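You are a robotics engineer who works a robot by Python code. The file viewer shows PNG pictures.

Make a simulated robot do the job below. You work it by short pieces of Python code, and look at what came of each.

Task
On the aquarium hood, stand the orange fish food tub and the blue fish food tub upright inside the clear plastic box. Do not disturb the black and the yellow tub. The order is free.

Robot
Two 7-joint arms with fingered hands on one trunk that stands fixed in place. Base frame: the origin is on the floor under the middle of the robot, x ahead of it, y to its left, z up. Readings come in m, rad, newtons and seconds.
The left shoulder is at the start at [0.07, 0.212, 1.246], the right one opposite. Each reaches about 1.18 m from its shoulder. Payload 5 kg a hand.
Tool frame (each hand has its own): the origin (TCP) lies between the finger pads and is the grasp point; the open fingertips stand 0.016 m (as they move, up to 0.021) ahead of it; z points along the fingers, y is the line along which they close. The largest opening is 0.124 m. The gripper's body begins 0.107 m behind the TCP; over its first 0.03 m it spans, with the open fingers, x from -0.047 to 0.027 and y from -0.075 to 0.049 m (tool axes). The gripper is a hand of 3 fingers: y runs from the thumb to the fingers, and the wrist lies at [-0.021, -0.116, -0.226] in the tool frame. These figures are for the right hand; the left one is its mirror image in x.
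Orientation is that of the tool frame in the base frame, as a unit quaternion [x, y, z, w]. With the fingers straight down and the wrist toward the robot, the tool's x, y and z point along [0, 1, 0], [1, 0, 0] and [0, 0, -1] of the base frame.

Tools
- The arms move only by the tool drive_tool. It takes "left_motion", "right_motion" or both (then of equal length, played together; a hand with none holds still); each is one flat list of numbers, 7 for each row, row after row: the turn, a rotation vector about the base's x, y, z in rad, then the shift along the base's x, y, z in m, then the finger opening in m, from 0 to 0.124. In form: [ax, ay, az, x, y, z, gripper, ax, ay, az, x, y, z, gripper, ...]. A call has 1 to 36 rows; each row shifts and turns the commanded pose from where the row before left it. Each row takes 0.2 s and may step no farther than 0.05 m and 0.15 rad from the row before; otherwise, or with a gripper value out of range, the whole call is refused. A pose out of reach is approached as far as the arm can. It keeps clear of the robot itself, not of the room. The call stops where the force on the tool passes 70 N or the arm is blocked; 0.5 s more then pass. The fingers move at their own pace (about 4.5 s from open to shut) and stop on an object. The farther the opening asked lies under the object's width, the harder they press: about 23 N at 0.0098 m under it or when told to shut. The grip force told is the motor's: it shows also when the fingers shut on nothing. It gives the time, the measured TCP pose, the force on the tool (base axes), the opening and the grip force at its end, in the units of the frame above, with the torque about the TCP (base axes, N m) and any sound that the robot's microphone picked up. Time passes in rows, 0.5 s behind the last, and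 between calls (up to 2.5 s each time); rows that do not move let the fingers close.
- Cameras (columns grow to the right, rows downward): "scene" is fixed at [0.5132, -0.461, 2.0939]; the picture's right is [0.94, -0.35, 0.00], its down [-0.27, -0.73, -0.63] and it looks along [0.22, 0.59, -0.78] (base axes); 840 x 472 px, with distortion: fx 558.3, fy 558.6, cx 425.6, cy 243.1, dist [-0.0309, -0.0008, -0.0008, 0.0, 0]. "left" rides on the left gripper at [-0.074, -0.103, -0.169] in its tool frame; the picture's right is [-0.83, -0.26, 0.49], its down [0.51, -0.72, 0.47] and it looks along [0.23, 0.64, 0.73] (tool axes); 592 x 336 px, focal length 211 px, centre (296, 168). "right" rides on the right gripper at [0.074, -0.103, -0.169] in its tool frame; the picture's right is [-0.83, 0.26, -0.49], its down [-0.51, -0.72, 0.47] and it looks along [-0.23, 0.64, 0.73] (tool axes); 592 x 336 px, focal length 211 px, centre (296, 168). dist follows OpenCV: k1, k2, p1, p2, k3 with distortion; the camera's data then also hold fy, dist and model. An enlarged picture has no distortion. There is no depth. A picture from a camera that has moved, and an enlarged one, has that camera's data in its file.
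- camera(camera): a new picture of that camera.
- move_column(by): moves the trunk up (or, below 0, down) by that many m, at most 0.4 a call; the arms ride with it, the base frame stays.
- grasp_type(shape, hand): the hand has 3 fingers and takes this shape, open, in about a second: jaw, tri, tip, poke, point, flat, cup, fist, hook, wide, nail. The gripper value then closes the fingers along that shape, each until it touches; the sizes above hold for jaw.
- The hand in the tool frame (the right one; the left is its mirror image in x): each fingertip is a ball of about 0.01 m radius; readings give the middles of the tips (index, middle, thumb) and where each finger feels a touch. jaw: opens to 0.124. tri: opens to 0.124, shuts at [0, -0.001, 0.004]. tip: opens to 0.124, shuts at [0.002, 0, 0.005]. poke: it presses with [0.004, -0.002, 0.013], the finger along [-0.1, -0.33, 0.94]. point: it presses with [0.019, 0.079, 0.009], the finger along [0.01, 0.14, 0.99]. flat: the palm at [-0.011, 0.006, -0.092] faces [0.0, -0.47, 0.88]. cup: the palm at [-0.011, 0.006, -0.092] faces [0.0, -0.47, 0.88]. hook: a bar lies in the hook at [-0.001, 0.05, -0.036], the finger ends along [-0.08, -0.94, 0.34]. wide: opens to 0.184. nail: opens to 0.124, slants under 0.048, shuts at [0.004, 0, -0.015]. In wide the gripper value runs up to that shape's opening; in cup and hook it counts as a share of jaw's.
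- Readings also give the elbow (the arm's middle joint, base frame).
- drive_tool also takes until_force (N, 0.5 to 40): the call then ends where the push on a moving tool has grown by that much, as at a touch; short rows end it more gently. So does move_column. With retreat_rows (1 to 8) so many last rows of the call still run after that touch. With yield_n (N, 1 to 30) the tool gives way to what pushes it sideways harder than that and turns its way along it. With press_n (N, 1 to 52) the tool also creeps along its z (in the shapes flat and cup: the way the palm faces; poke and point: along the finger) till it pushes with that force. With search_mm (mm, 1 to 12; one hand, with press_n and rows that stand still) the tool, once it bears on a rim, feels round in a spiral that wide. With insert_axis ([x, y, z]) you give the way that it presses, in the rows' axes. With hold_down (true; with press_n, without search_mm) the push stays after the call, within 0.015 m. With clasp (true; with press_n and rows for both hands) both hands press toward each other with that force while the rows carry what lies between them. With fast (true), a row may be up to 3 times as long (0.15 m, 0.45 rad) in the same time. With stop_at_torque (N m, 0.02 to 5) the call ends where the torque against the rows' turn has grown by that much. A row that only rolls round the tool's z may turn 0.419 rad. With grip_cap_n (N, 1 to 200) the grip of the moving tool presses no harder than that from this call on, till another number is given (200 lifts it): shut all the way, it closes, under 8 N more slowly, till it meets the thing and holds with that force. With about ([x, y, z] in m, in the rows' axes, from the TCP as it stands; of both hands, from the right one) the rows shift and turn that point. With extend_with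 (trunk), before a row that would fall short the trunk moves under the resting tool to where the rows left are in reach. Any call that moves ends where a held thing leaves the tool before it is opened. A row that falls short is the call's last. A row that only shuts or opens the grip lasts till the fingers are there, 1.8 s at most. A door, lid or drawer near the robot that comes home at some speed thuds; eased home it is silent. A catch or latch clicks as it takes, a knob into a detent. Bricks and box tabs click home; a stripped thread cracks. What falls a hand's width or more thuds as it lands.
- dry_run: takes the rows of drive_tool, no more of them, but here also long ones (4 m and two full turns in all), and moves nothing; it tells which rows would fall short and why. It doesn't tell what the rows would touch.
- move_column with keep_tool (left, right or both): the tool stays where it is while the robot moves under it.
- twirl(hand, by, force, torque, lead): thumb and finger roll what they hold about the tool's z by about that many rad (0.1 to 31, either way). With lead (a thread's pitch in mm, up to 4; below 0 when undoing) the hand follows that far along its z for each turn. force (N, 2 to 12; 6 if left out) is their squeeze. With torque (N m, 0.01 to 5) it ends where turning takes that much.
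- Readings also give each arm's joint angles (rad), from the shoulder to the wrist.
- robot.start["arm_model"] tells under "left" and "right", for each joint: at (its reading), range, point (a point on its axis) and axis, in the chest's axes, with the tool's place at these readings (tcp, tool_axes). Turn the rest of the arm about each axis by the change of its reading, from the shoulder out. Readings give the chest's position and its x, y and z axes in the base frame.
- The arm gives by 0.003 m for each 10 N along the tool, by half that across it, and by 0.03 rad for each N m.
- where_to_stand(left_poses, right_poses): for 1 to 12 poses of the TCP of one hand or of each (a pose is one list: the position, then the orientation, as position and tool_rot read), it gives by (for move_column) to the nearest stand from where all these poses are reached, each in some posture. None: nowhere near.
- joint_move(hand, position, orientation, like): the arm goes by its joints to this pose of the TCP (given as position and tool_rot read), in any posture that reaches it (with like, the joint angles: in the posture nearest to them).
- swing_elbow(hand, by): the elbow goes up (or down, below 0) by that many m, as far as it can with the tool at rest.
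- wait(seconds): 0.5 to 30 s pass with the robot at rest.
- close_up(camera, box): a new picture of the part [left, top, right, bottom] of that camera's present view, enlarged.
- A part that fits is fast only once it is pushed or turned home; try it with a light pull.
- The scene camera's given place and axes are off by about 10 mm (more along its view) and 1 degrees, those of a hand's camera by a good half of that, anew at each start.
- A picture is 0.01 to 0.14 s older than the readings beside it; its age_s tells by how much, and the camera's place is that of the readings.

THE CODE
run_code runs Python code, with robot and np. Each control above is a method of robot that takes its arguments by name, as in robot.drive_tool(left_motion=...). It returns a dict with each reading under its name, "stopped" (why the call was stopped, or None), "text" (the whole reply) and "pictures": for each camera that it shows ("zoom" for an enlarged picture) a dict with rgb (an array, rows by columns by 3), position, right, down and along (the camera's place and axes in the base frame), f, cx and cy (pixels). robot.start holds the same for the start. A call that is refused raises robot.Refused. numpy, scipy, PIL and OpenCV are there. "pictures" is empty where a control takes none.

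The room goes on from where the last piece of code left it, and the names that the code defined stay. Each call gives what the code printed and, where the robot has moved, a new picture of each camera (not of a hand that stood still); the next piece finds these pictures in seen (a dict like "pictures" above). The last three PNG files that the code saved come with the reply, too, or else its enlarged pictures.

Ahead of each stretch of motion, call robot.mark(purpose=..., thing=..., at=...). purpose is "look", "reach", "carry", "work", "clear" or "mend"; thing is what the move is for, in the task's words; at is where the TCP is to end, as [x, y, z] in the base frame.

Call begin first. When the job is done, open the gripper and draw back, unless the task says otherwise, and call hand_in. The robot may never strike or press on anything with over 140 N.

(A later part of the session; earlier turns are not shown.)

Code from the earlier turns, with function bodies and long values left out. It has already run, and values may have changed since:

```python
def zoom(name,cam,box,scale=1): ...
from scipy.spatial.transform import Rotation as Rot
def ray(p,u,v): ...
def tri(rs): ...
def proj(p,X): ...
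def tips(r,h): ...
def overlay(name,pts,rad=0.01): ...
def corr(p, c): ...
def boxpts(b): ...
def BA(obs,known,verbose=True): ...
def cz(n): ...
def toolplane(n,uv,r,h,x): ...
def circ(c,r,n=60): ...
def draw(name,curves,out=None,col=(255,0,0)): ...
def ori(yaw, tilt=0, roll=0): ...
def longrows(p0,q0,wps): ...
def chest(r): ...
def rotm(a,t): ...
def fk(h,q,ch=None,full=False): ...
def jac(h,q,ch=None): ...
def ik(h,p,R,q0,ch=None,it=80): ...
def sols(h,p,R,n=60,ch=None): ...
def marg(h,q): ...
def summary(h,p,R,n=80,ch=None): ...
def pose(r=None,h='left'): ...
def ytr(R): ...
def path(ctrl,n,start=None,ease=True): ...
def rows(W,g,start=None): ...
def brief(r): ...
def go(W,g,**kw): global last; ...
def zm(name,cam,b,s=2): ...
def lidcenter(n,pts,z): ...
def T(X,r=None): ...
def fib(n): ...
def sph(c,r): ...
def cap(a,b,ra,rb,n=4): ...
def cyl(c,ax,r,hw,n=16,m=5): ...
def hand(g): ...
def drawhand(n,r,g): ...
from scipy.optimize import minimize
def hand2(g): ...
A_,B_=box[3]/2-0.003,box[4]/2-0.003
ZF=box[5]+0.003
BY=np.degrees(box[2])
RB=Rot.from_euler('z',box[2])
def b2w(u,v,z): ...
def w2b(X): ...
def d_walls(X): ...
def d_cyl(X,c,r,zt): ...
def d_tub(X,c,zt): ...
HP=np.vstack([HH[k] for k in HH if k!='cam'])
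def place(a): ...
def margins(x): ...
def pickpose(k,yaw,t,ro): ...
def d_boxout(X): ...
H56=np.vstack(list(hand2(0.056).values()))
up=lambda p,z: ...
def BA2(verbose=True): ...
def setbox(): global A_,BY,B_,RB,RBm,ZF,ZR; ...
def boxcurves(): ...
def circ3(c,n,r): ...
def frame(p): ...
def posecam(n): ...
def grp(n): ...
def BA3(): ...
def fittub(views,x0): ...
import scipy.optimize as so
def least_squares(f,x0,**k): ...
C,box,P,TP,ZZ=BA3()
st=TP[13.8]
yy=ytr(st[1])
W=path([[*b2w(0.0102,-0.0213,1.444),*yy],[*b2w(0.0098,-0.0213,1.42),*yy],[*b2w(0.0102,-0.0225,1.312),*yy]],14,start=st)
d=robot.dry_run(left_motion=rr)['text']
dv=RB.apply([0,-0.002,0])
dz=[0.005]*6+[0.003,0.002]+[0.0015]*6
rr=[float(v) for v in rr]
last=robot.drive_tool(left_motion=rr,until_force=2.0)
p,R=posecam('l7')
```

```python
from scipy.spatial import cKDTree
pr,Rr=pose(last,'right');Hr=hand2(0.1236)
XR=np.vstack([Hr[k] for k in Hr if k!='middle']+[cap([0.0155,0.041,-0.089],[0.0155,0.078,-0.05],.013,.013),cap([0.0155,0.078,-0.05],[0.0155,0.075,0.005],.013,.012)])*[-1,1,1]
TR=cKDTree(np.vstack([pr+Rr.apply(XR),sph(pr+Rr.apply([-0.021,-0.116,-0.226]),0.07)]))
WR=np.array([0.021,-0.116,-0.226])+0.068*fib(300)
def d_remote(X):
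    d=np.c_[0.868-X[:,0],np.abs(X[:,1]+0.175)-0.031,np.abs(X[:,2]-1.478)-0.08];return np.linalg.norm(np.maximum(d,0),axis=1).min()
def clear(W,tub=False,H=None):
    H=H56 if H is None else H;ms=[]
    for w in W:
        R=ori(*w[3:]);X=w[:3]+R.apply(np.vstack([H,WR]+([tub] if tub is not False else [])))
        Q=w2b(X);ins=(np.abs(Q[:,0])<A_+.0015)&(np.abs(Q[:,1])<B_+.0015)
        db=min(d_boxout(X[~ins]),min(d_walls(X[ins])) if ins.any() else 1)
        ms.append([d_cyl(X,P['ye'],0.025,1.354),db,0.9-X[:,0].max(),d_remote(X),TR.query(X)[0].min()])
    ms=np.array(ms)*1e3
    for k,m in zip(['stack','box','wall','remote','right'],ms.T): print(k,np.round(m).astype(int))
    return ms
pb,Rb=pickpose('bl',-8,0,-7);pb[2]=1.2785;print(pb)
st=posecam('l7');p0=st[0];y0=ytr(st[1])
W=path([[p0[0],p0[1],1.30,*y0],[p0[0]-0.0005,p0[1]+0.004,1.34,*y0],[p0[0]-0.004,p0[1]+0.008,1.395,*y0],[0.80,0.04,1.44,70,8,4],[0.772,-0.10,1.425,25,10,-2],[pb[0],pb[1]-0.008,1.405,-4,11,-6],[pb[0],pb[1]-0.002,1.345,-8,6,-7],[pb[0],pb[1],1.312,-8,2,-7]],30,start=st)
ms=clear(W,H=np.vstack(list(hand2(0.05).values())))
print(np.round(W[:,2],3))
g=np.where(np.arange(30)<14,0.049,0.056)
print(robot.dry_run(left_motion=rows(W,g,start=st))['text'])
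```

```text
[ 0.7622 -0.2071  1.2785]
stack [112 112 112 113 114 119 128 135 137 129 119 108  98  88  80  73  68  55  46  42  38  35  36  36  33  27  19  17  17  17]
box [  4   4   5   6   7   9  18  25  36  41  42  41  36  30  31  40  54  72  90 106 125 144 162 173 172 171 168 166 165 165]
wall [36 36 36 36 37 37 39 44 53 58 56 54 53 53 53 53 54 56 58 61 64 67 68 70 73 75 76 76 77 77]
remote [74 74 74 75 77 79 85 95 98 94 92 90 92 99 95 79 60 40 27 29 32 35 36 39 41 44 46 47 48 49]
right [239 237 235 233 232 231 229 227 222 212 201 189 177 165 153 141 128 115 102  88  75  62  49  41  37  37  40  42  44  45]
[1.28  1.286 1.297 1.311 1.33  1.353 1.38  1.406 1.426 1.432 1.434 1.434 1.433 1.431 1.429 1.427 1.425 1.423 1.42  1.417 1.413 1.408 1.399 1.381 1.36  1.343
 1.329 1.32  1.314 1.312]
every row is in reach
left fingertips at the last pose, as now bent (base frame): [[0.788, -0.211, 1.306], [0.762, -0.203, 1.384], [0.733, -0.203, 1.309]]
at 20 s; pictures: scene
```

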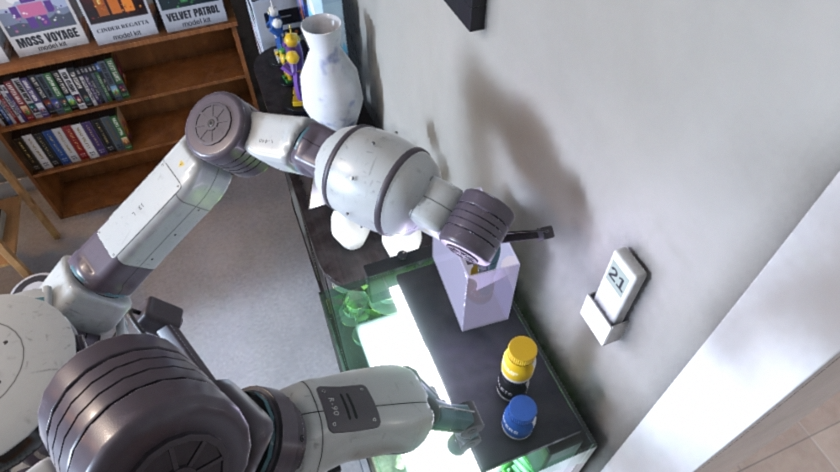

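```python
robot.mark(purpose='clear',thing='orange fish food tub',at=[0.803,0.050,1.425])
last=robot.drive_tool(left_motion=[0,0,0,0,0,0,0.051]);brief(last)
if last['left_grip_width']>0.048 and last['left_finger_force']<1:
    p0,R_=pose();y0=ytr(R_)
    W=path([[p0[0],p0[1]-0.0005,1.305,*y0],[p0[0]-0.0005,p0[1]+0.003,1.34,*y0],[p0[0]-0.004,p0[1]+0.007,1.395,*y0],[0.803,0.050,1.425,*y0]],14)
    r8=go(W,0.051)
zm('l8','left',[215,110,435,330]);zm('s8','scene',[410,170,570,340])
for n in ('l8','s8'): draw(n,boxcurves()+[circ(b2w(0.0115,-0.0255,ZF+0.07),0.0215)])
```

```text
t 21.4 stopped None
 pos [0.8094 0.0453 1.2764] ytr [78.1397  8.022   4.9929]
 left_tool_rot: [0.106, 0.991, -0.074, 0.036]
 left_contact_force: [0.4, 0.0, 0.2]
 left_mean force: [-0.05, -0.13, 0.45]
 left_ft_torque: [0.0, 0.02, 0.02]
 left_grip_width: 0.0496
 left_finger_force: 0.0
 left_shape: tip
 left_fingertips: [[-0.0002, 0.0354, 0.0047], [0.0135, -0.0055, -0.0576], [-0.0006, -0.0359, 0.0042]]
 left_joint angles: [2.615, 0.286, -1.906, 1.33, -1.438, 1.845, -0.867]
 left_elbow: [0.4687, 0.3142, 1.4949]
 left joints allow a turn about the tool's z of: [2.094, -1.047]
 trunk travel left (down, up): [-0.441, 0.123]
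 chest position: [0.0524, -0.0006, 1.2554]
t 24.5 stopped None
 pos [0.8013 0.0488 1.4259] ytr [78.1397  8.022   4.9929]
 left_tool_rot: [0.106, 0.991, -0.074, 0.036]
 left_contact_force: [-0.5, 0.2, 0.5]
 left_ft_torque: [0.01, -0.03, -0.01]
 left_grip_width: 0.0496
 left_finger_force: 0.1
 left_shape: tip
 left_fingertips: [[-0.0002, 0.0354, 0.0047], [0.0128, -0.004, -0.0573], [-0.0006, -0.0359, 0.0042]]
 left_joint angles: [2.735, 0.209, -1.861, 1.082, -1.405, 1.993, -1.07]
 left_elbow: [0.4409, 0.277, 1.5457]
 left joints allow a turn about the tool's z of: [2.094, -0.524]
 trunk travel left (down, up): [-0.441, 0.123]
 chest position: [0.0518, -0.0008, 1.2552]
at 24 s; pictures: scene, left, l8.png, s8.png
```

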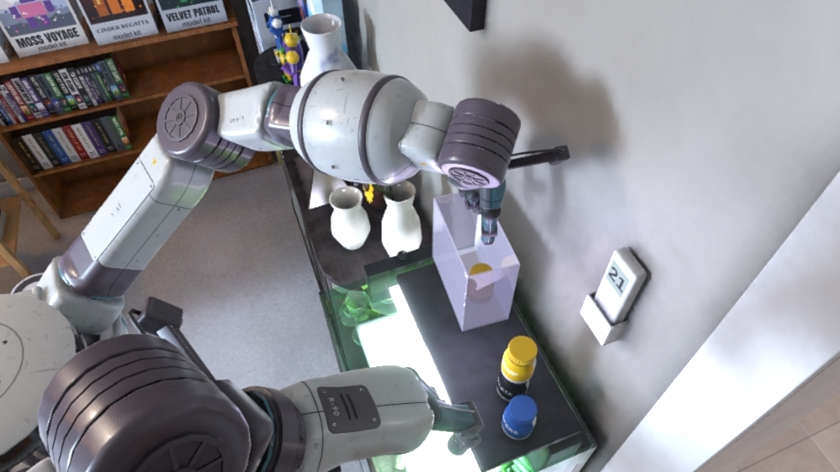

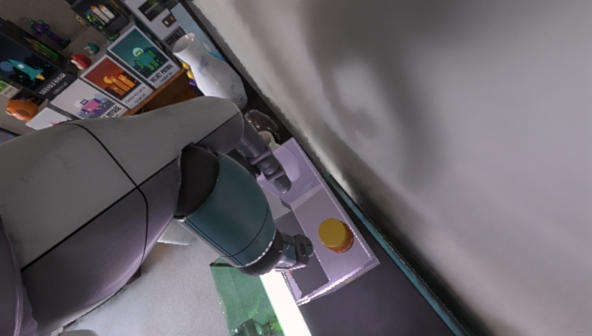

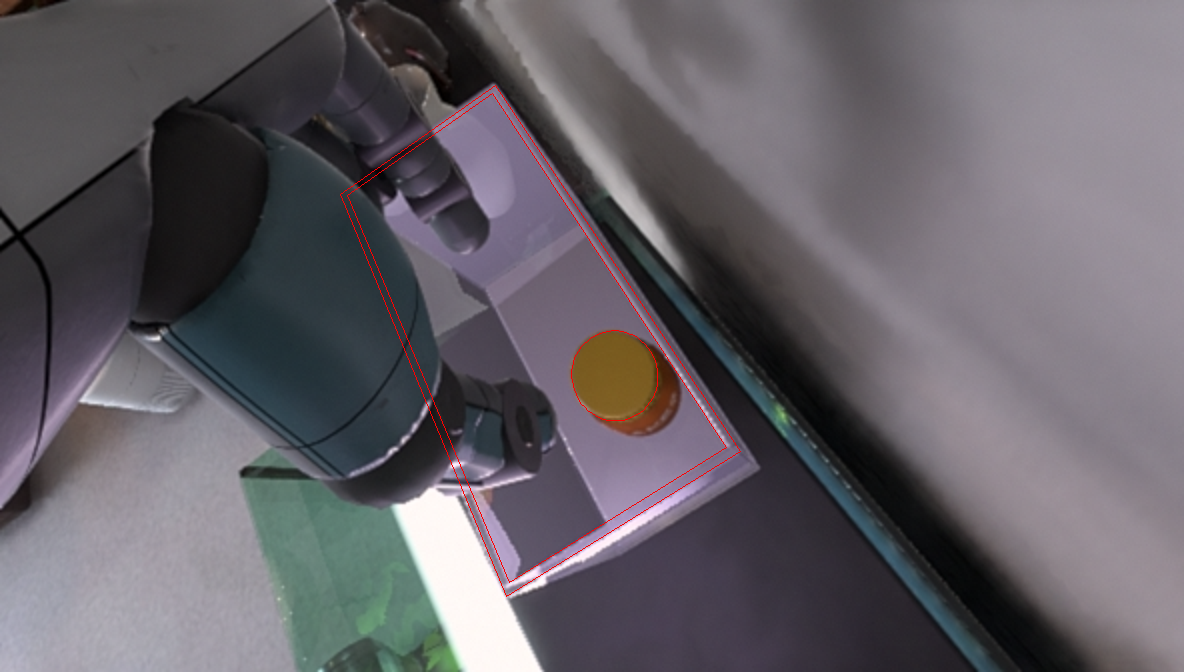

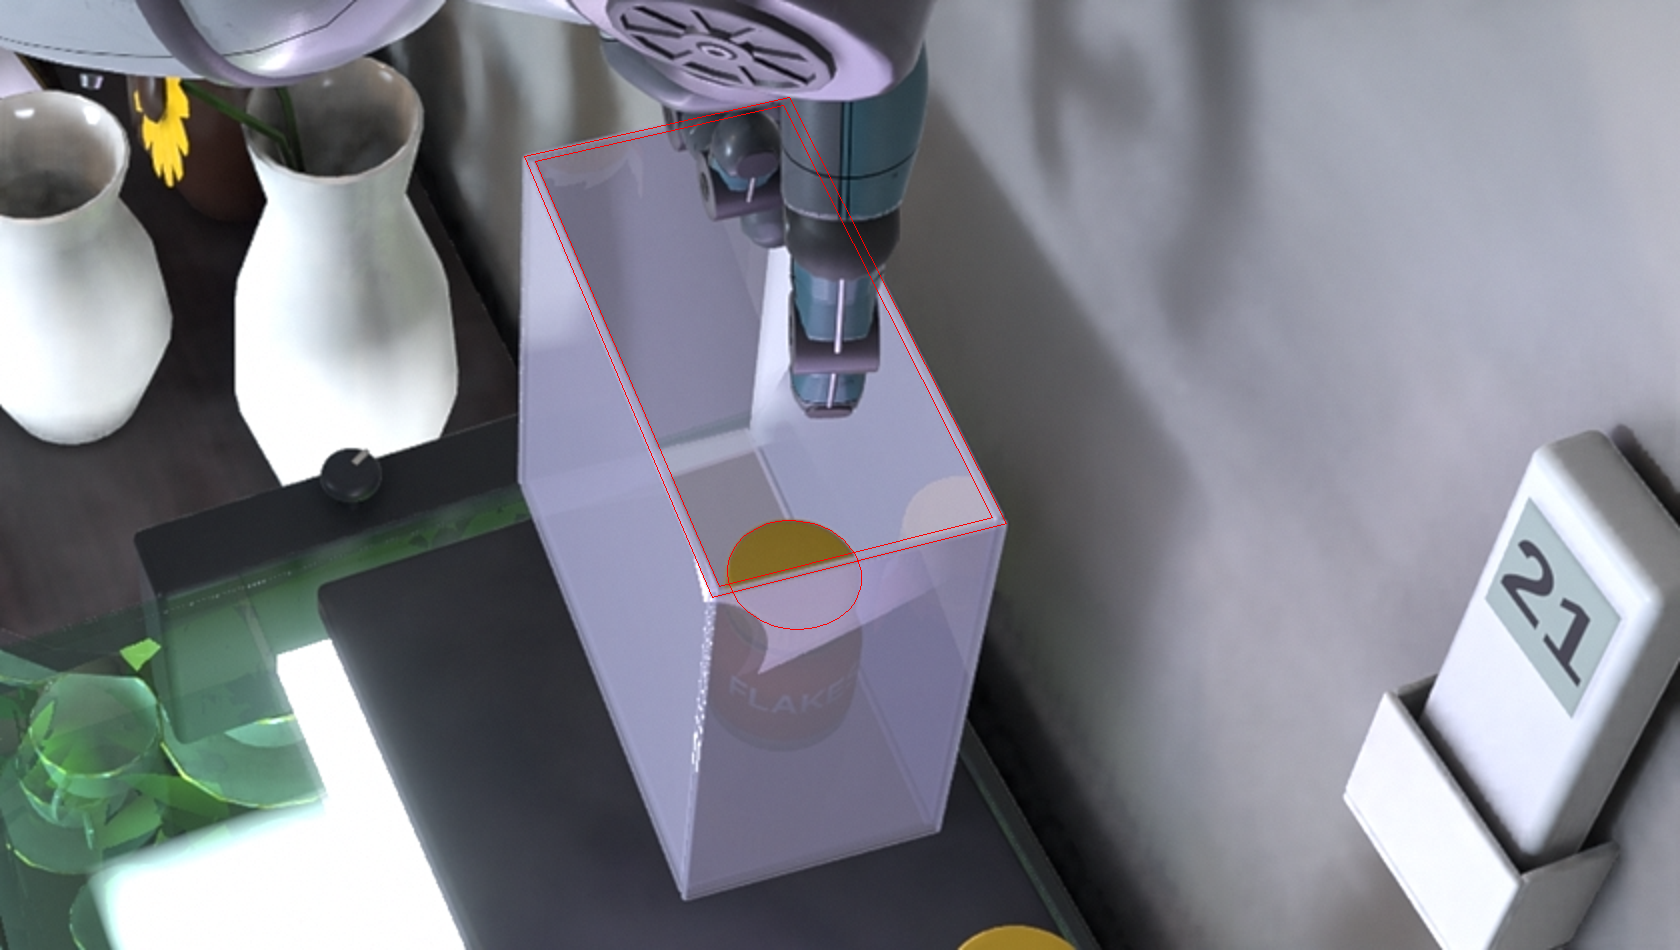

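```python
g1=b2w(0.0115,-0.0255,ZF+0.07)
LT=np.array([-0.001,-0.0015,0.0045])
def place2(a):
    u,v,dy,t,ro=a;R=ori(90+BY+dy,t,ro);g=b2w(u/1e3,v/1e3,ZF+0.070-0.009);return g-R.apply(LT),R,g
def m2(x):
    p,R,g=place2(x[:5]);X=p+R.apply(HP)
    return 1e3*np.array(d_walls(X)+[A_-0.025-abs(x[0])/1e3,np.linalg.norm((g1-g)[:2])-0.05,d_tub(X,g1,ZF+0.07)])
for t in (0,-3,-6):
    s=minimize(lambda x:-x[5],[-12.3,24.7,-15.5,t,-7,3],constraints={'type':'ineq','fun':lambda x:m2(x)-x[5]},bounds=[(-20,20),(0,60),(-30,10),(t-.01,t+.01),(-12,12),(-9,20)],method='SLSQP',options={'maxiter':60,'eps':1e-2})
    print(np.round(s.x,1),np.round(m2(s.x),1))
```

```text
[-13.6  24.1 -15.4   0.   -7.9   3. ] [ 3.   3.   3.  44.5  3.   5.6  3. ]
[-13.4  26.5 -15.   -3.   -8.8   3.2] [ 3.2  3.2  3.2 38.4  3.2  7.7  3.2]
[-13.   29.  -14.6  -6.   -9.8   3.6] [ 3.6  3.6  3.6 31.8  3.6  9.7  3.6]
at 24 s; pictures: none, as the robot has not moved
```

```python
a2=[-13.2,27.3,-15,-4,-9];print(m2(np.array(a2)))
p2,R2,g2=place2(a2)
Rb=ori(-10,-4,-9);pb=np.r_[P['bl'][:2],1.2820-0.007]-Rb.apply([0,-0.001,0.0045]);print(pb,p2)
W=path([[0.785,-0.02,1.445,55,9,2],[0.768,-0.11,1.425,20,10,-3],[pb[0],pb[1]-0.008,1.408,-5,11,-7],[pb[0],pb[1]-0.003,1.35,-10,5,-9],[pb[0],pb[1],1.305,-10,-1,-9]],22)
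ms=clear(W)
w=[(w_[:3],ori(*w_[3:]),.056) for w_ in W[3::3]]+[(pb,Rb,.056),(up(pb,1.44),ori(0,6,-9),.04),(up(p2,1.47),R2,.04),(p2,R2,.04),(up(p2,1.43),R2,.05)]
d=robot.dry_run(left_motion=longrows(*pose(),w))['text'];print(d)
if ms.min()>14 and d.startswith('every'):
    robot.mark(purpose='reach',thing='blue fish food tub',at=[float(v) for v in pb])
    r9=go(W,0.056)
    zm('l9','left',[235,135,375,290]);zm('s9','scene',[450,330,580,450])
    for n in ('l9','s9'): draw(n,[circ([*P['bl'][:2],1.282],0.0215),circ(P['ye'],0.0215)])
    print(posecam('l9')[0])
```

```text
[ 3.3874  3.2314  3.366  36.3234  3.4115  8.2918  3.3877]
[ 0.7628 -0.2074  1.2795] [0.7899 0.0992 1.2812]
stack [140 136 129 122 112 104  96  89  82  76  63  51  44  41  38  40  38  35  22  19  19  19]
box [ 39  40  40  43  44  45  38  36  39  49  65  85 105 126 149 168 176 174 173 171 169 169]
wall [44 48 54 63 61 59 57 56 56 57 58 60 63 65 67 68 71 73 75 77 77 78]
remote [105 101  96  92  92  93  99 100  88  70  47  30  31  33  35  36  41  45  49  51  53  54]
right [225 220 214 205 193 181 169 156 145 132 119 105  90  75  60  44  35  29  34  39  43  45]
every row is in reach
left fingertips at the last pose, as now bent (base frame): [[0.802, 0.133, 1.428], [0.784, 0.094, 1.488], [0.778, 0.067, 1.424]]
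t 29.3 stopped None
 pos [ 0.7623 -0.2077  1.3056] ytr [-10.3541  -0.8269  -8.8714]
 left_tool_rot: [0.766, 0.638, 0.064, -0.044]
 left_contact_force: [0.0, -0.2, -0.3]
 left_ft_torque: [0.0, 0.0, 0.04]
 left_grip_width: 0.054
 left_finger_force: 0.0
 left_shape: tip
 left_fingertips: [[-0.0002, 0.0367, 0.0045], [0.0128, -0.004, -0.0573], [-0.0001, -0.0386, 0.0046]]
 left_joint angles: [2.599, 0.073, -1.717, 1.365, -1.653, 1.407, -2.072]
 left_elbow: [0.4798, 0.2093, 1.4975]
 left joints allow a turn about the tool's z of: [0.698, -1.396]
 trunk travel left (down, up): [-0.441, 0.123]
 chest position: [0.0516, 0.0005, 1.2555]
[ 0.7643 -0.2082  1.3055]
at 29 s; pictures: scene, left, l9.png, s9.png
```

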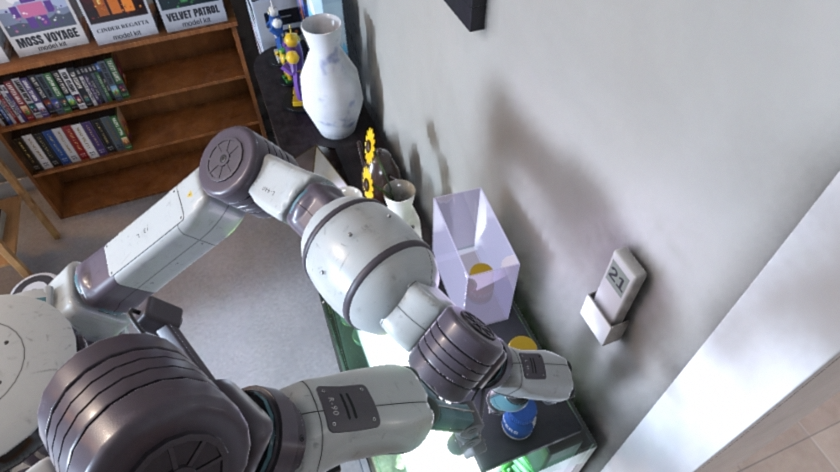

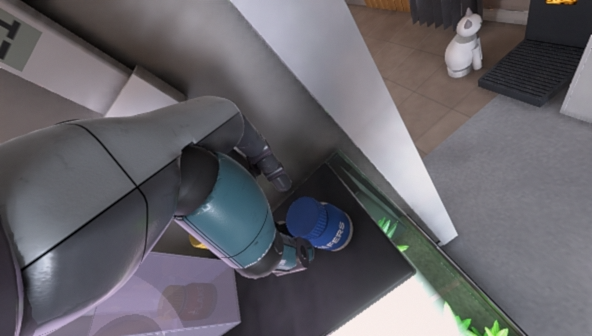

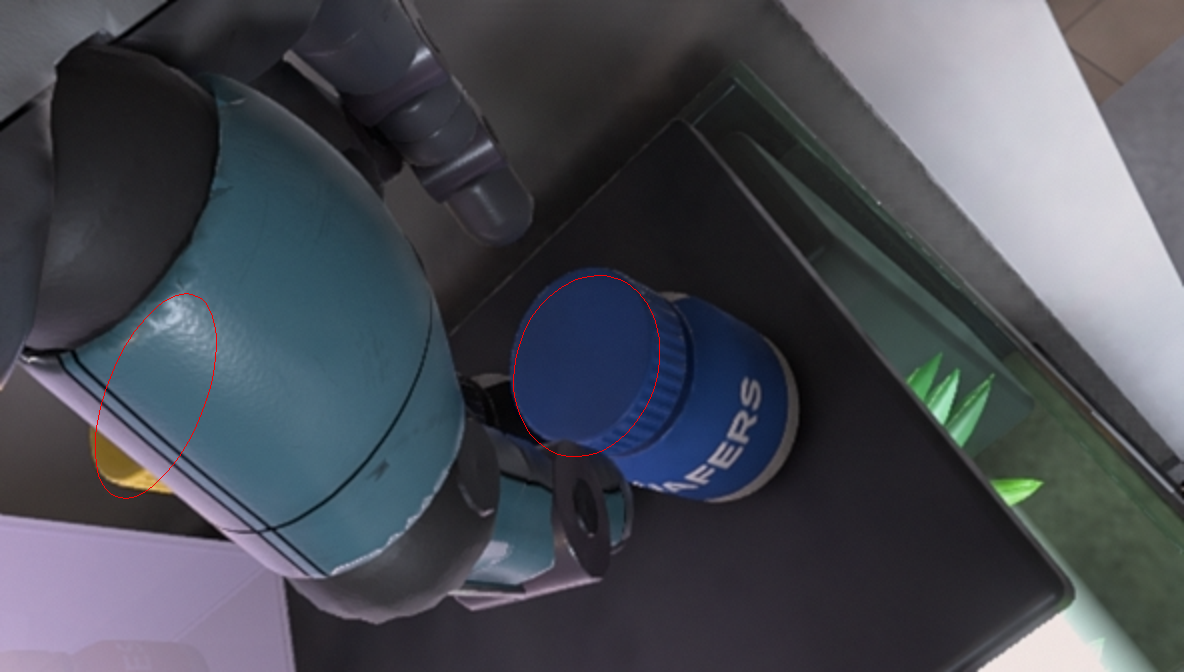

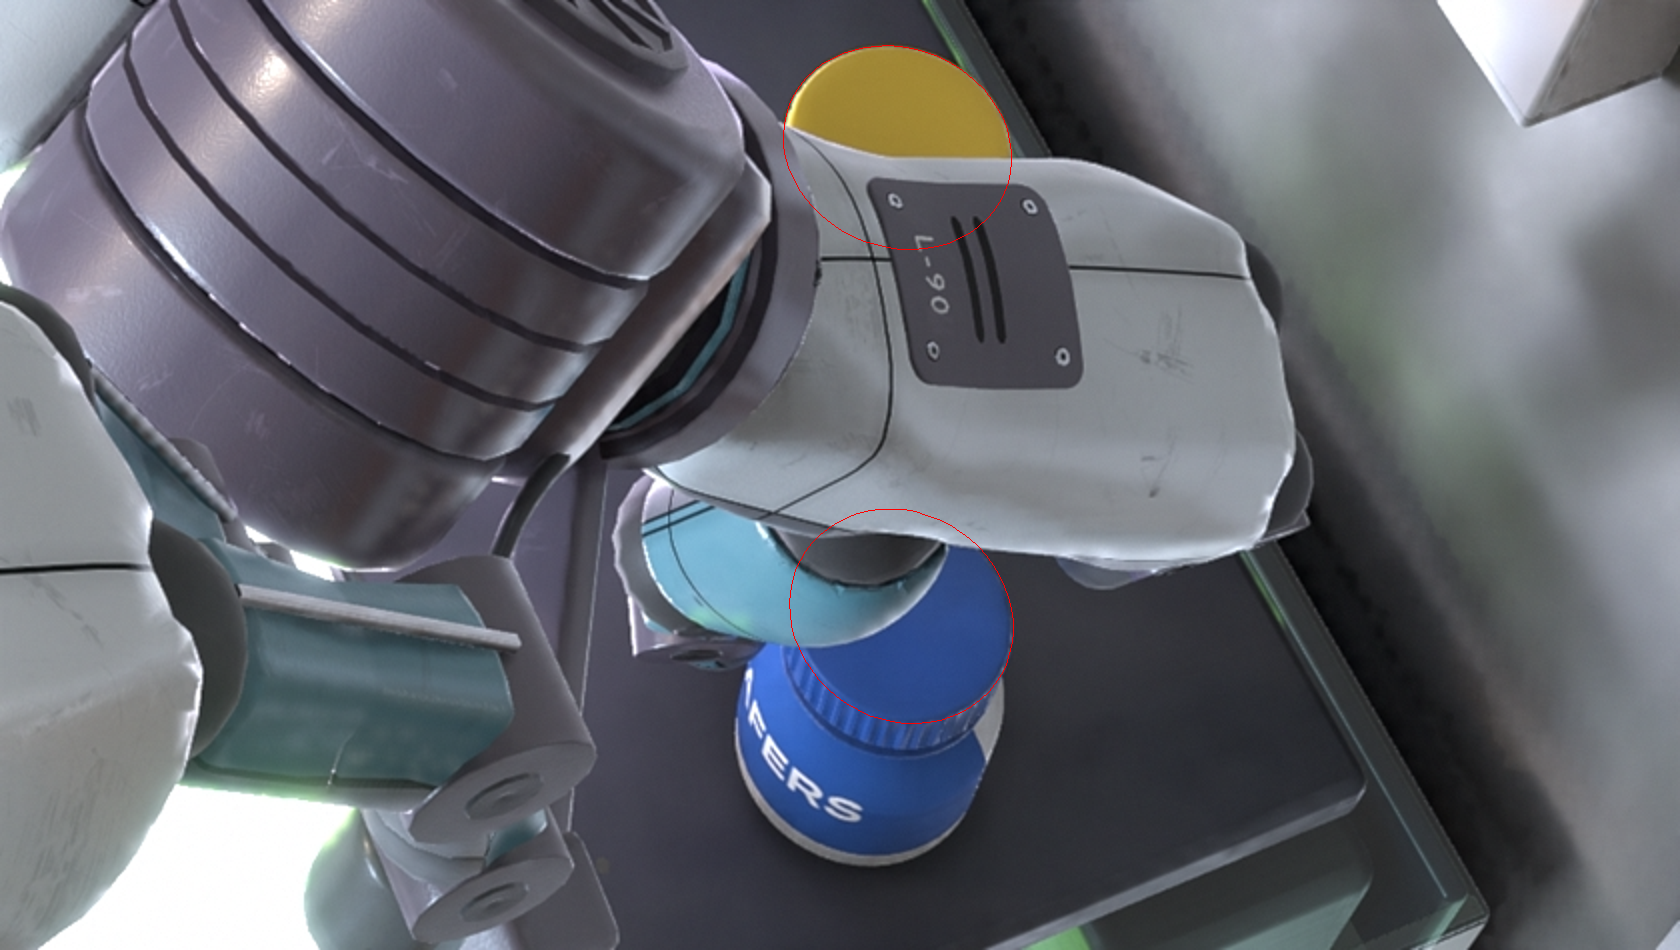

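```python
st=(W[-1,:3],ori(*W[-1,3:]))
W=path([[*pb,-10,-4,-9]],5,start=st)
last=robot.drive_tool(left_motion=rows(W,0.056,start=st)+[0,0,0,0,0,0,0.056]+[0,0,0,0,0,0,0.030]*2,grip_cap_n=10);brief(last);r10=last
zm('l10','left',[235,135,375,290]);zm('s10','scene',[450,330,580,450])
for n in ('l10','s10'): draw(n,[circ([*P['bl'][:2],1.282],0.0215),circ(P['ye'],0.0215),circ([*P['bl'][:2],box[5]+.001],0.025)])
```

```text
t 32.2 stopped None
 pos [ 0.7644 -0.2068  1.2792] ytr [-10.2021  -3.945   -8.8271]
 left_tool_rot: [0.766, 0.637, 0.081, -0.023]
 left_contact_force: [0.3, -0.1, -0.6]
 left_mean force: [-0.14, -0.03, 0.08]
 left_ft_torque: [0.0, 0.0, 0.0]
 left_grip_width: 0.0377
 left_finger_force: 10.0
 left_shape: tip
 left_fingertips: [[-0.0009, 0.0258, 0.0047], [0.0132, -0.0037, -0.0657], [-0.0003, -0.0309, 0.0032]]
 left_touch: [[-0.0025, 0.0205, 0.0033], -, [0.0002, -0.0219, 0.0041]]
 left_joint angles: [2.587, 0.093, -1.744, 1.442, -1.726, 1.361, -1.995]
 left_elbow: [0.48, 0.2227, 1.4907]
 left joints allow a turn about the tool's z of: [0.873, -1.571]
 trunk travel left (down, up): [-0.441, 0.123]
 chest position: [0.0519, 0.0008, 1.2555]
at 32 s; pictures: scene, left, l10.png, s10.png
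```

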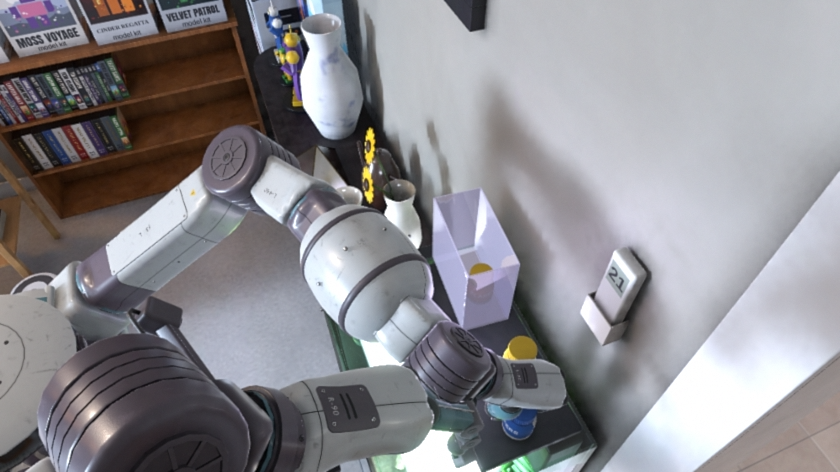

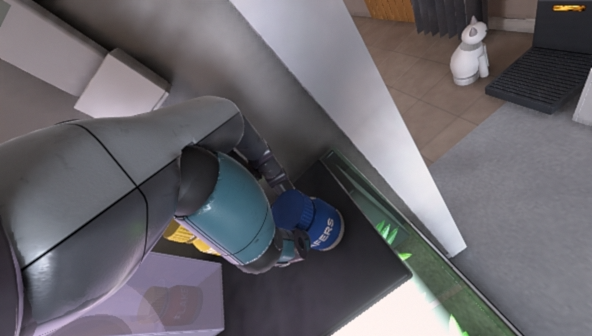

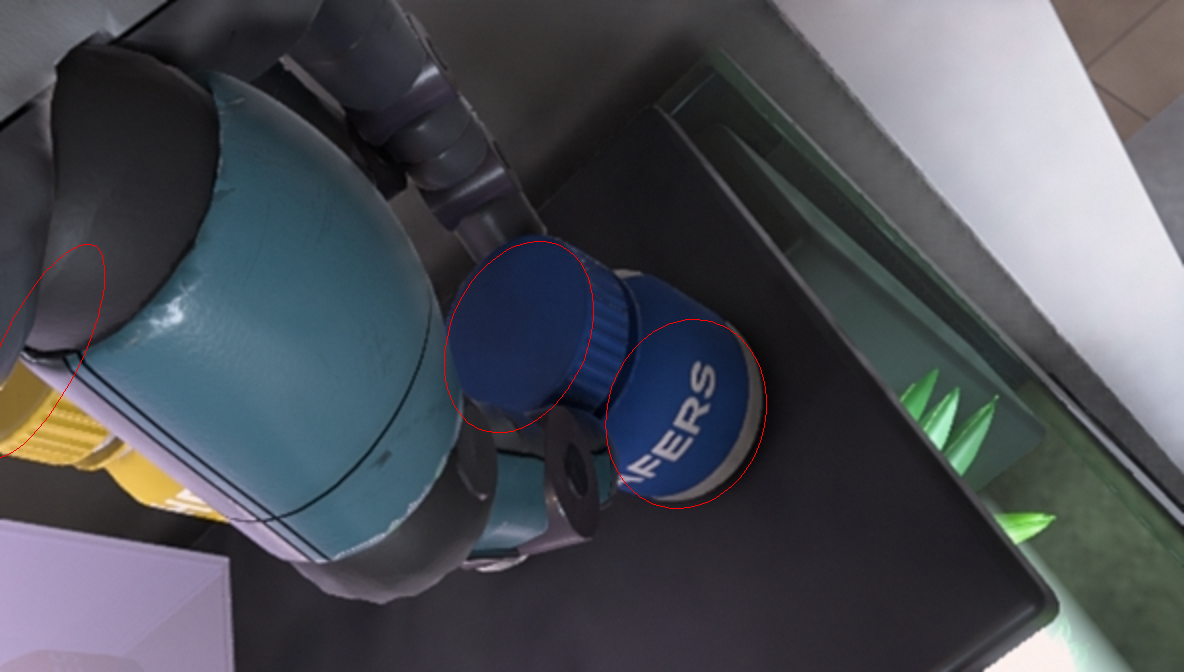

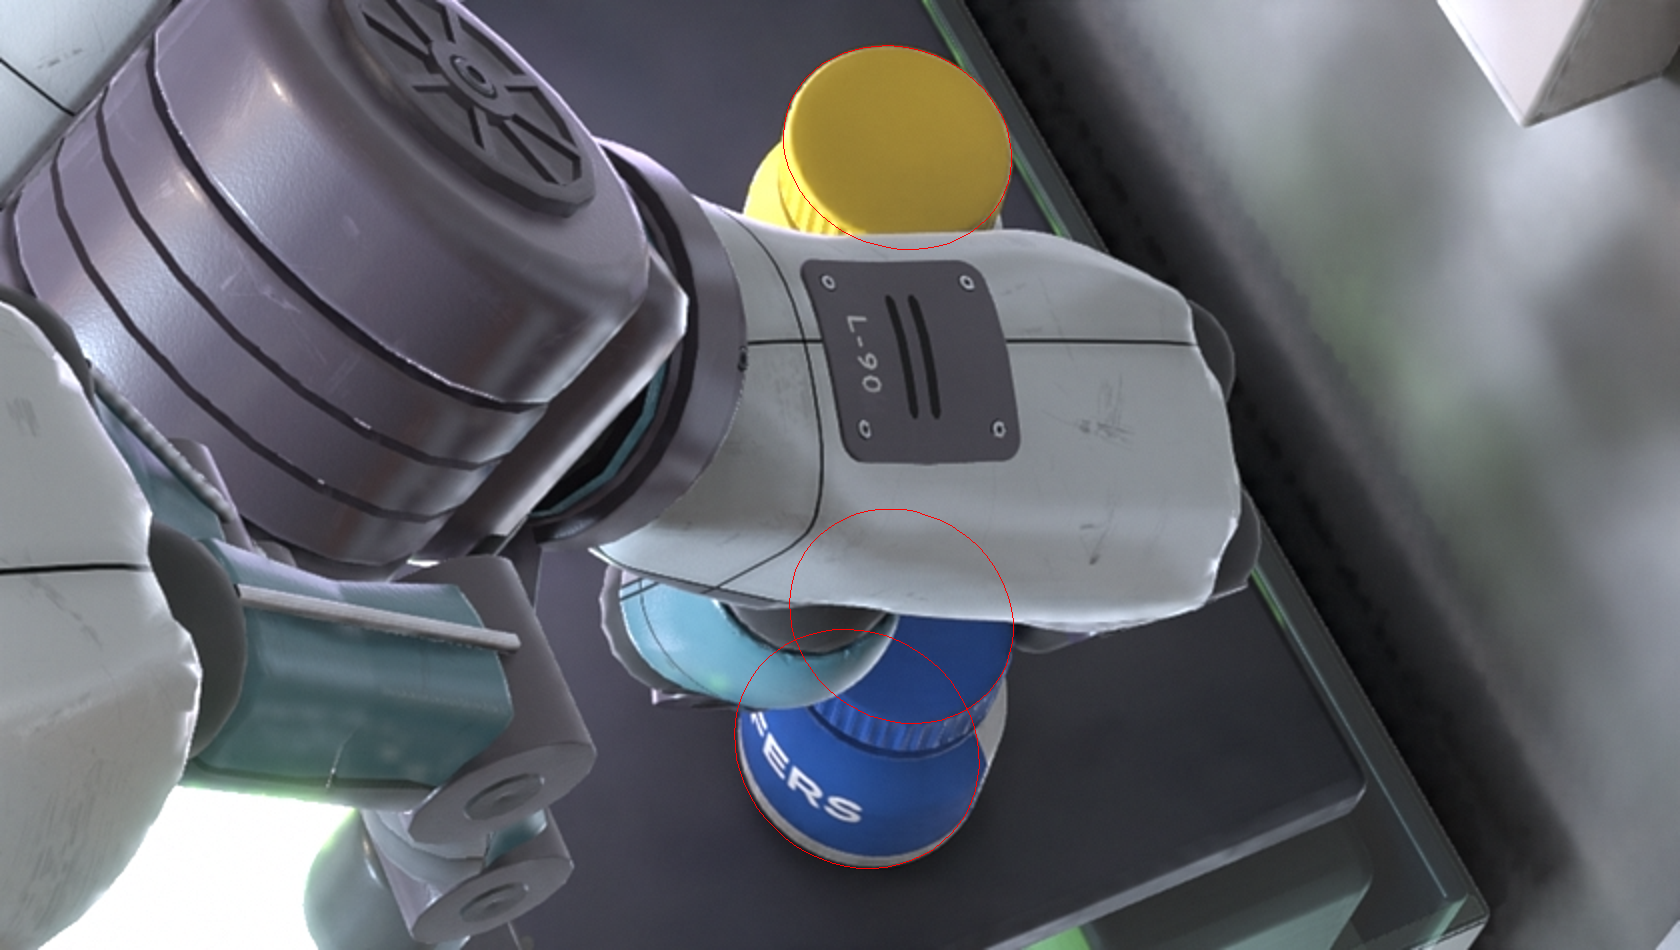

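```python
p0,Rq=pose();tubT=T(np.vstack([circ([*P['bl'][:2],box[5]+h],0.025) for h in (0,0.025,0.045)]))
y2=ytr(R2);ph=p2+RB.apply([0.002,-0.003,0]);ph[2]=1.459
W=path([[p0[0],p0[1]-0.002,1.305,-10,-3,-9],[p0[0],p0[1]-0.005,1.36,-8,8,-7],[p0[0],p0[1]-0.003,1.43,-3,12,-5],[0.762,-0.15,1.478,12,8,-5],[0.77,-0.04,1.487,42,1,-7],[0.788,0.085,1.487,y2[0]-2,-4,-9],[*ph,*y2]],30)
ms=clear(W,tub=tubT)
if ms.min()>10 and ms[:,4].min()>25:
    robot.mark(purpose='carry',thing='blue fish food tub',at=[float(v) for v in p2])
    r11=go(W,0.030)
    zm('l11','left',[235,100,435,300]);zm('s11','scene',[425,150,525,280]);zm('r11','right',[70,0,200,100])
    pp,R=pose();lidT=T(np.r_[P['bl'][:2],1.282],r10);botT=T(np.r_[P['bl'][:2],box[5]],r10);upT=(lidT-botT)/np.linalg.norm(lidT-botT)
    cur=[circ3(pp+R.apply(lidT),R.apply(upT),0.0215),circ3(pp+R.apply(botT+.001*upT),R.apply(upT),0.025),circ(g1,0.0215)]+boxcurves()
    for n in ('l11','s11','r11'): draw(n,cur)
    print(W[-1],posecam('l11')[0])
```

```text
stack [ 13  13  14  15  16  18  19  21  25  21  26  36  45  51  56  60  65  71  80  91 105 121 138 156 170 181 189 193 192 192]
box [163 165 166 167 168 169 170 170 168 162 151 137 122 107  92  76  61  48  38  36  38  38  39  37  34  30  24  18  13  12]
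wall [78 78 78 76 74 72 70 67 66 66 68 68 67 67 67 67 67 67 66 65 64 63 61 60 58 52 45 41 38 38]
remote [ 61  59  55  53  49  44  39  36  34  34  36  36  35  36  42  53  68  84  99 112 118 111 104 100  97  97  95  93  92  91]
right [ 61  57  50  43  37  35  38  45  51  57  61  68  78  89  94 100 107 115 124 135 147 161 176 191 204 214 222 227 229 229]
t 38.6 stopped None
 pos [0.7897 0.0961 1.4582] ytr [70.3196 -4.0037 -9.198 ]
 left_tool_rot: [0.173, 0.981, 0.048, -0.073]
 left_contact_force: [0.4, -0.2, -0.6]
 left_ft_torque: [-0.02, -0.02, -0.01]
 left_grip_width: 0.0377
 left_finger_force: 9.8
 left_shape: tip
 left_fingertips: [[-0.0007, 0.027, 0.0053], [0.0128, -0.0029, -0.071], [-0.0003, -0.0309, 0.0032]]
 left_touch: [[-0.0019, 0.0202, 0.0043], -, [0.0, -0.0222, 0.0038]]
 left_joint angles: [2.871, 0.082, -2.199, 0.969, -1.321, 2.009, -1.508]
 left_elbow: [0.4093, 0.2226, 1.586]
 left joints allow a turn about the tool's z of: [1.745, -0.175]
 trunk travel left (down, up): [-0.441, 0.123]
 chest position: [0.0518, 0.0009, 1.2559]
[ 0.7917  0.0961  1.459  70.3793 -4.     -9.    ] [0.7901 0.0955 1.4596]
at 40 s; pictures: scene, left, l11.png, s11.png, r11.png
```

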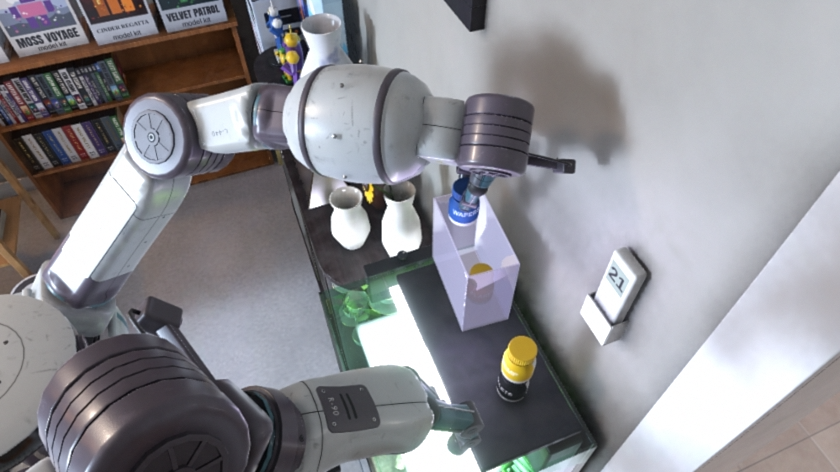

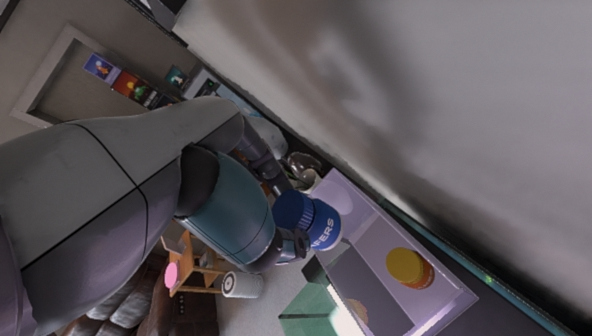

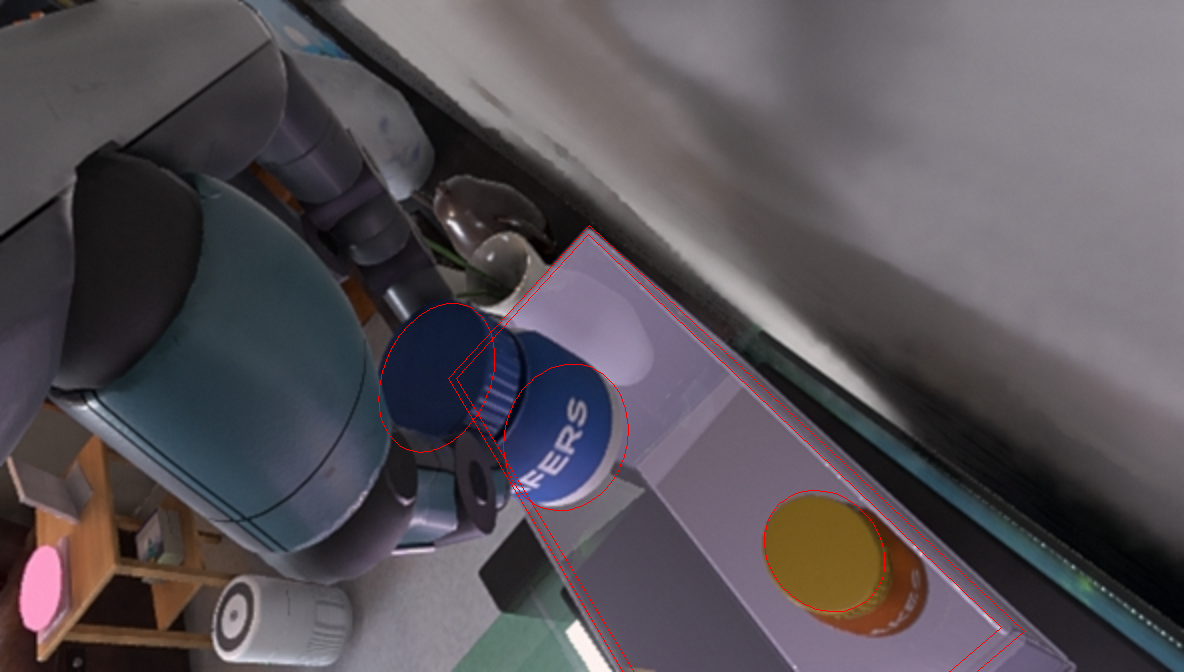

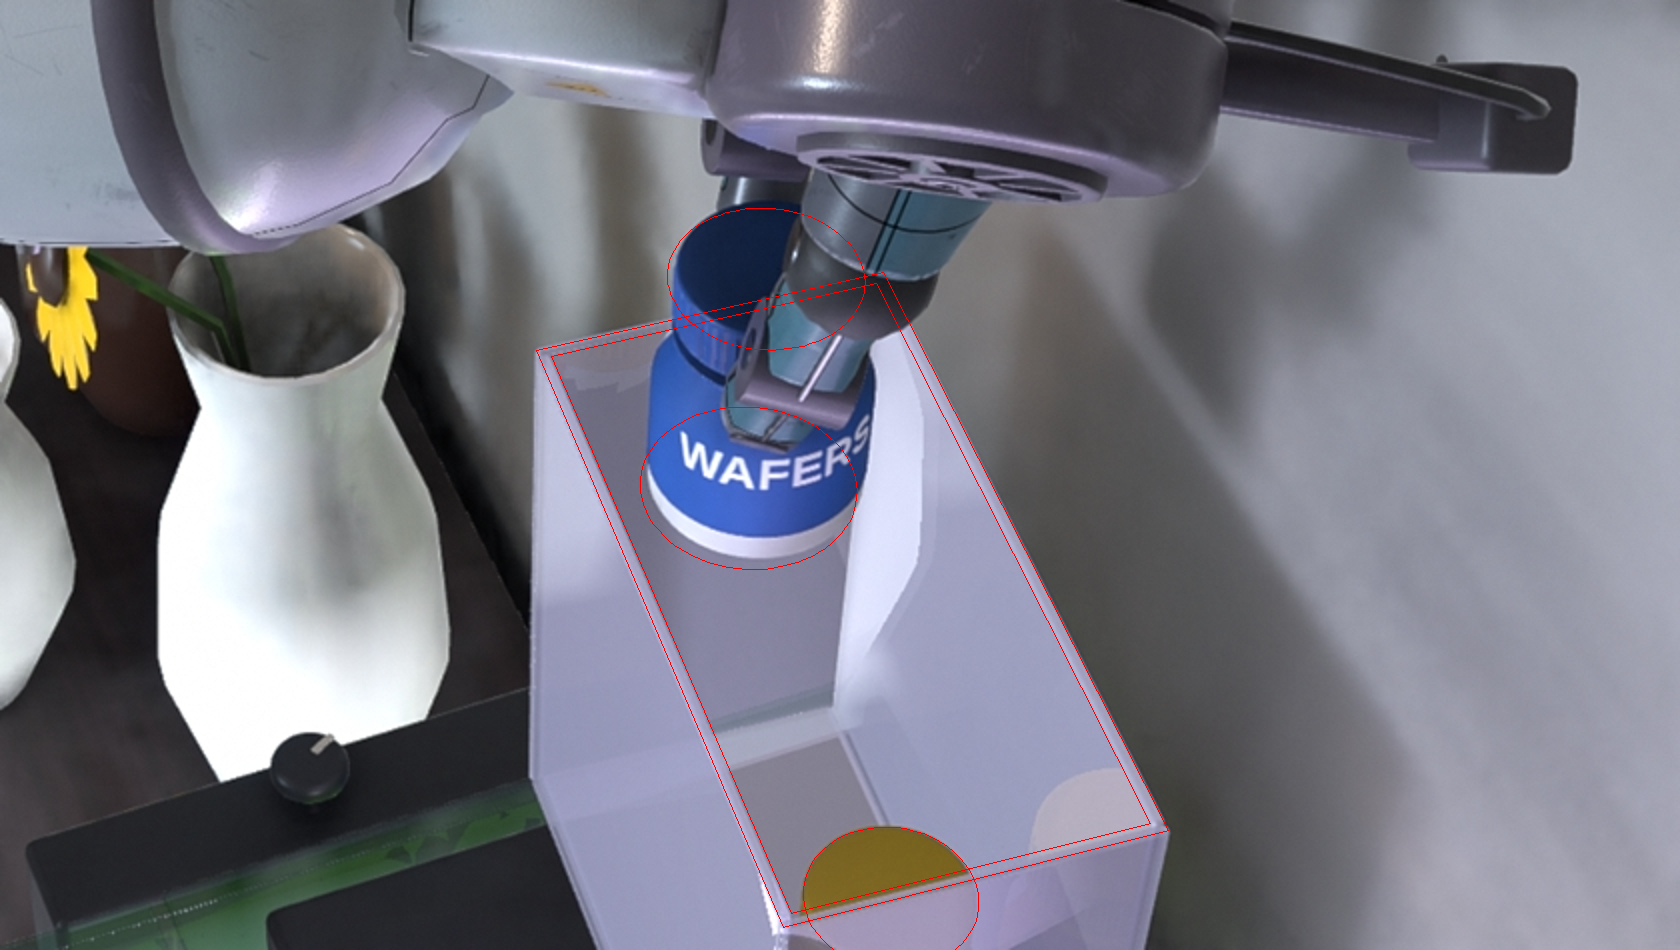

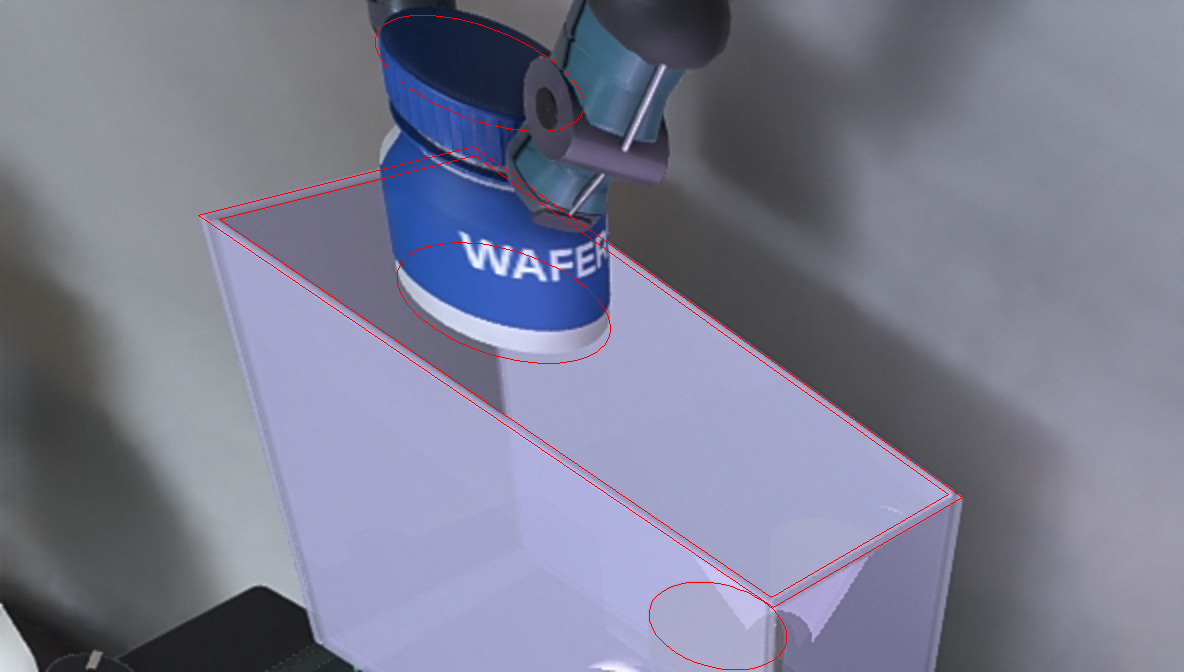

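```python
def fitpose(ext,own):
    n0=own[0][0];pc,Rc=posecam(n0);pp,R=pose()
    def res(x):
        p=pp+x[:3];Rn=Rot.from_rotvec(x[3:])*R;r=list(x/np.array([.002]*3+[.003]*3))
        for n,k,uv in ext:
            c=cz(n);X=p+Rn.apply(P[k]);r+=list((proj(c,X)[0]-uv)*((X-c['position'])@c['along'])/c['f']/c['scale']/(0.0006 if n[0]=='s' else 0.001))
        for n,X,uv in own:
            c=cz(n);X=pc+Rc.apply(Rn.inv().apply(X-p));r+=list((proj(c,X)[0]-uv)*((X-c['position'])@c['along'])/c['f']/c['scale']/0.0007)
        return np.array(r)
    s=least_squares(res,np.zeros(6));print('res',np.round(s.fun,1));return pp+s.x[:3],Rot.from_rotvec(s.x[3:])*R
bp=boxpts(box)
st=fitpose([('s11','cable',(1524,113)),('s11','tline5',(889,224)),('s11','tend5',(802,400)),('s11','tIPo5',(750,350)),('r11','tend5',(625,150)),('r11','tIPo5',(546,108))],[('l11',bp['tBL'],(588,227)),('l11',bp['tBR'],(1020,634))])
print(st[0],w2b(st[0]),ytr(st[1]),'plan',w2b(p2))
tb=fittub([(cz('s11'),'lid',[(675,262),(720,212),(775,202),(710,325)]),(cz('s11'),'bot',[(649,485),(690,540),(760,558),(830,535)]),
(cz('r11'),'lid',[(379,35),(425,7),(500,23),(450,98),(510,118)]),(cz('r11'),'bot',[(400,280),(460,331),(545,353),(600,337)])],[0.79,0.095,1.463])
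for u,v in ((-0.013,0.0285),(-0.0125,0.0285),(-0.012,0.029)):
    pt=b2w(u,v,1.280);X=pt+st[1].apply(HP);c=tb[:3]-st[0]+pt
    print(u,v,np.array(d_walls(X))*1e3,d_tub(X,g1,ZF+.07)*1e3,(A_-0.025+w2b(c)[0])*1e3,(np.linalg.norm((c-g1)[:2])-.05)*1e3)
```

```text
res [ 0.4 -0.2  0.1 -0.1 -0.7 -0.1  0.2 -0.4  0.6  1.1  0.1 -0.3 -0.2 -0.7  0.1  0.1  0.2  0.1 -0.2 -0.4  1.  -0.3]
[0.7904 0.0956 1.4583] [-0.0123  0.025   1.4583] [70.303  -4.0312 -9.0717] plan [-0.0132  0.0285  1.2812]
tub lid [ 0.7909  0.094   1.4632  0.0086 -0.0216] rms 0.40511626195884204 boxframe [[-0.0117  0.0234  1.4632]
 [-0.0124  0.0249  1.3932]]
-0.013 0.0285 [ 2.4244  3.3204  3.4422 35.4066] 3.2969283581296556 4.24273420241371 7.582391815347609
-0.0125 0.0285 [ 2.0001  3.8204  3.4422 35.4066] 2.824833447705535 4.742734202413797 7.376938984970883
-0.012 0.029 [ 1.6197  4.3204  2.9422 35.7708] 2.528053794031843 5.242734202413722 7.633730146832253
at 40 s; pictures: none, as the robot has not moved
```

```python
yy=ytr(st[1])
W=path([[*b2w(-0.012,0.0255,1.40),*yy],[*b2w(-0.0125,0.027,1.35),*yy],[*b2w(-0.013,0.0277,1.308),*yy]],16,start=st)
rr=rows(W,0.030,start=st);d=robot.dry_run(left_motion=rr)['text'];print(d)
if d.startswith('every'):
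    last=robot.drive_tool(left_motion=rr);brief(last);r12=last
    zm('l12','left',[150,70,560,336]);zm('s12','scene',[410,170,570,340]);zm('r12','right',[70,10,230,150])
    for n in ('l12','s12','r12'): draw(n,boxcurves()+[circ(g1,0.0215)])
    p,R=posecam('l12');print(w2b(p),w2b(pose()[0]),ytr(R))
```

```text
every row is in reach
left fingertips at the last pose, as now bent (base frame): [[0.8, 0.124, 1.306], [0.786, 0.092, 1.381], [0.781, 0.071, 1.304]]
t 43.7 stopped None
 pos [0.7891 0.0983 1.3081] ytr [70.3196 -4.0037 -9.198 ]
 left_tool_rot: [0.173, 0.981, 0.048, -0.073]
 left_contact_force: [-0.6, 1.1, -1.3]
 left_ft_torque: [0.01, 0.01, -0.01]
 left_grip_width: 0.0373
 left_finger_force: 9.5
 left_shape: tip
 left_fingertips: [[-0.0007, 0.027, 0.0053], [0.0128, -0.0029, -0.071], [-0.0008, -0.03, 0.0027]]
 left_touch: [[-0.0023, 0.0197, 0.0046], -, [-0.0005, -0.022, 0.0035]]
 left_joint angles: [2.754, 0.201, -2.149, 1.281, -1.374, 1.909, -1.222]
 left_elbow: [0.4388, 0.2785, 1.5476]
 left joints allow a turn about the tool's z of: [1.92, -0.524]
 trunk travel left (down, up): [-0.441, 0.123]
 chest position: [0.0517, 0.0004, 1.2564]
[-0.0121  0.0278  1.3073] [-0.0139  0.0275  1.3081] [70.3551 -4.0072 -9.2779]
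at 44 s; pictures: scene, left, l12.png, s12.png, r12.png
```

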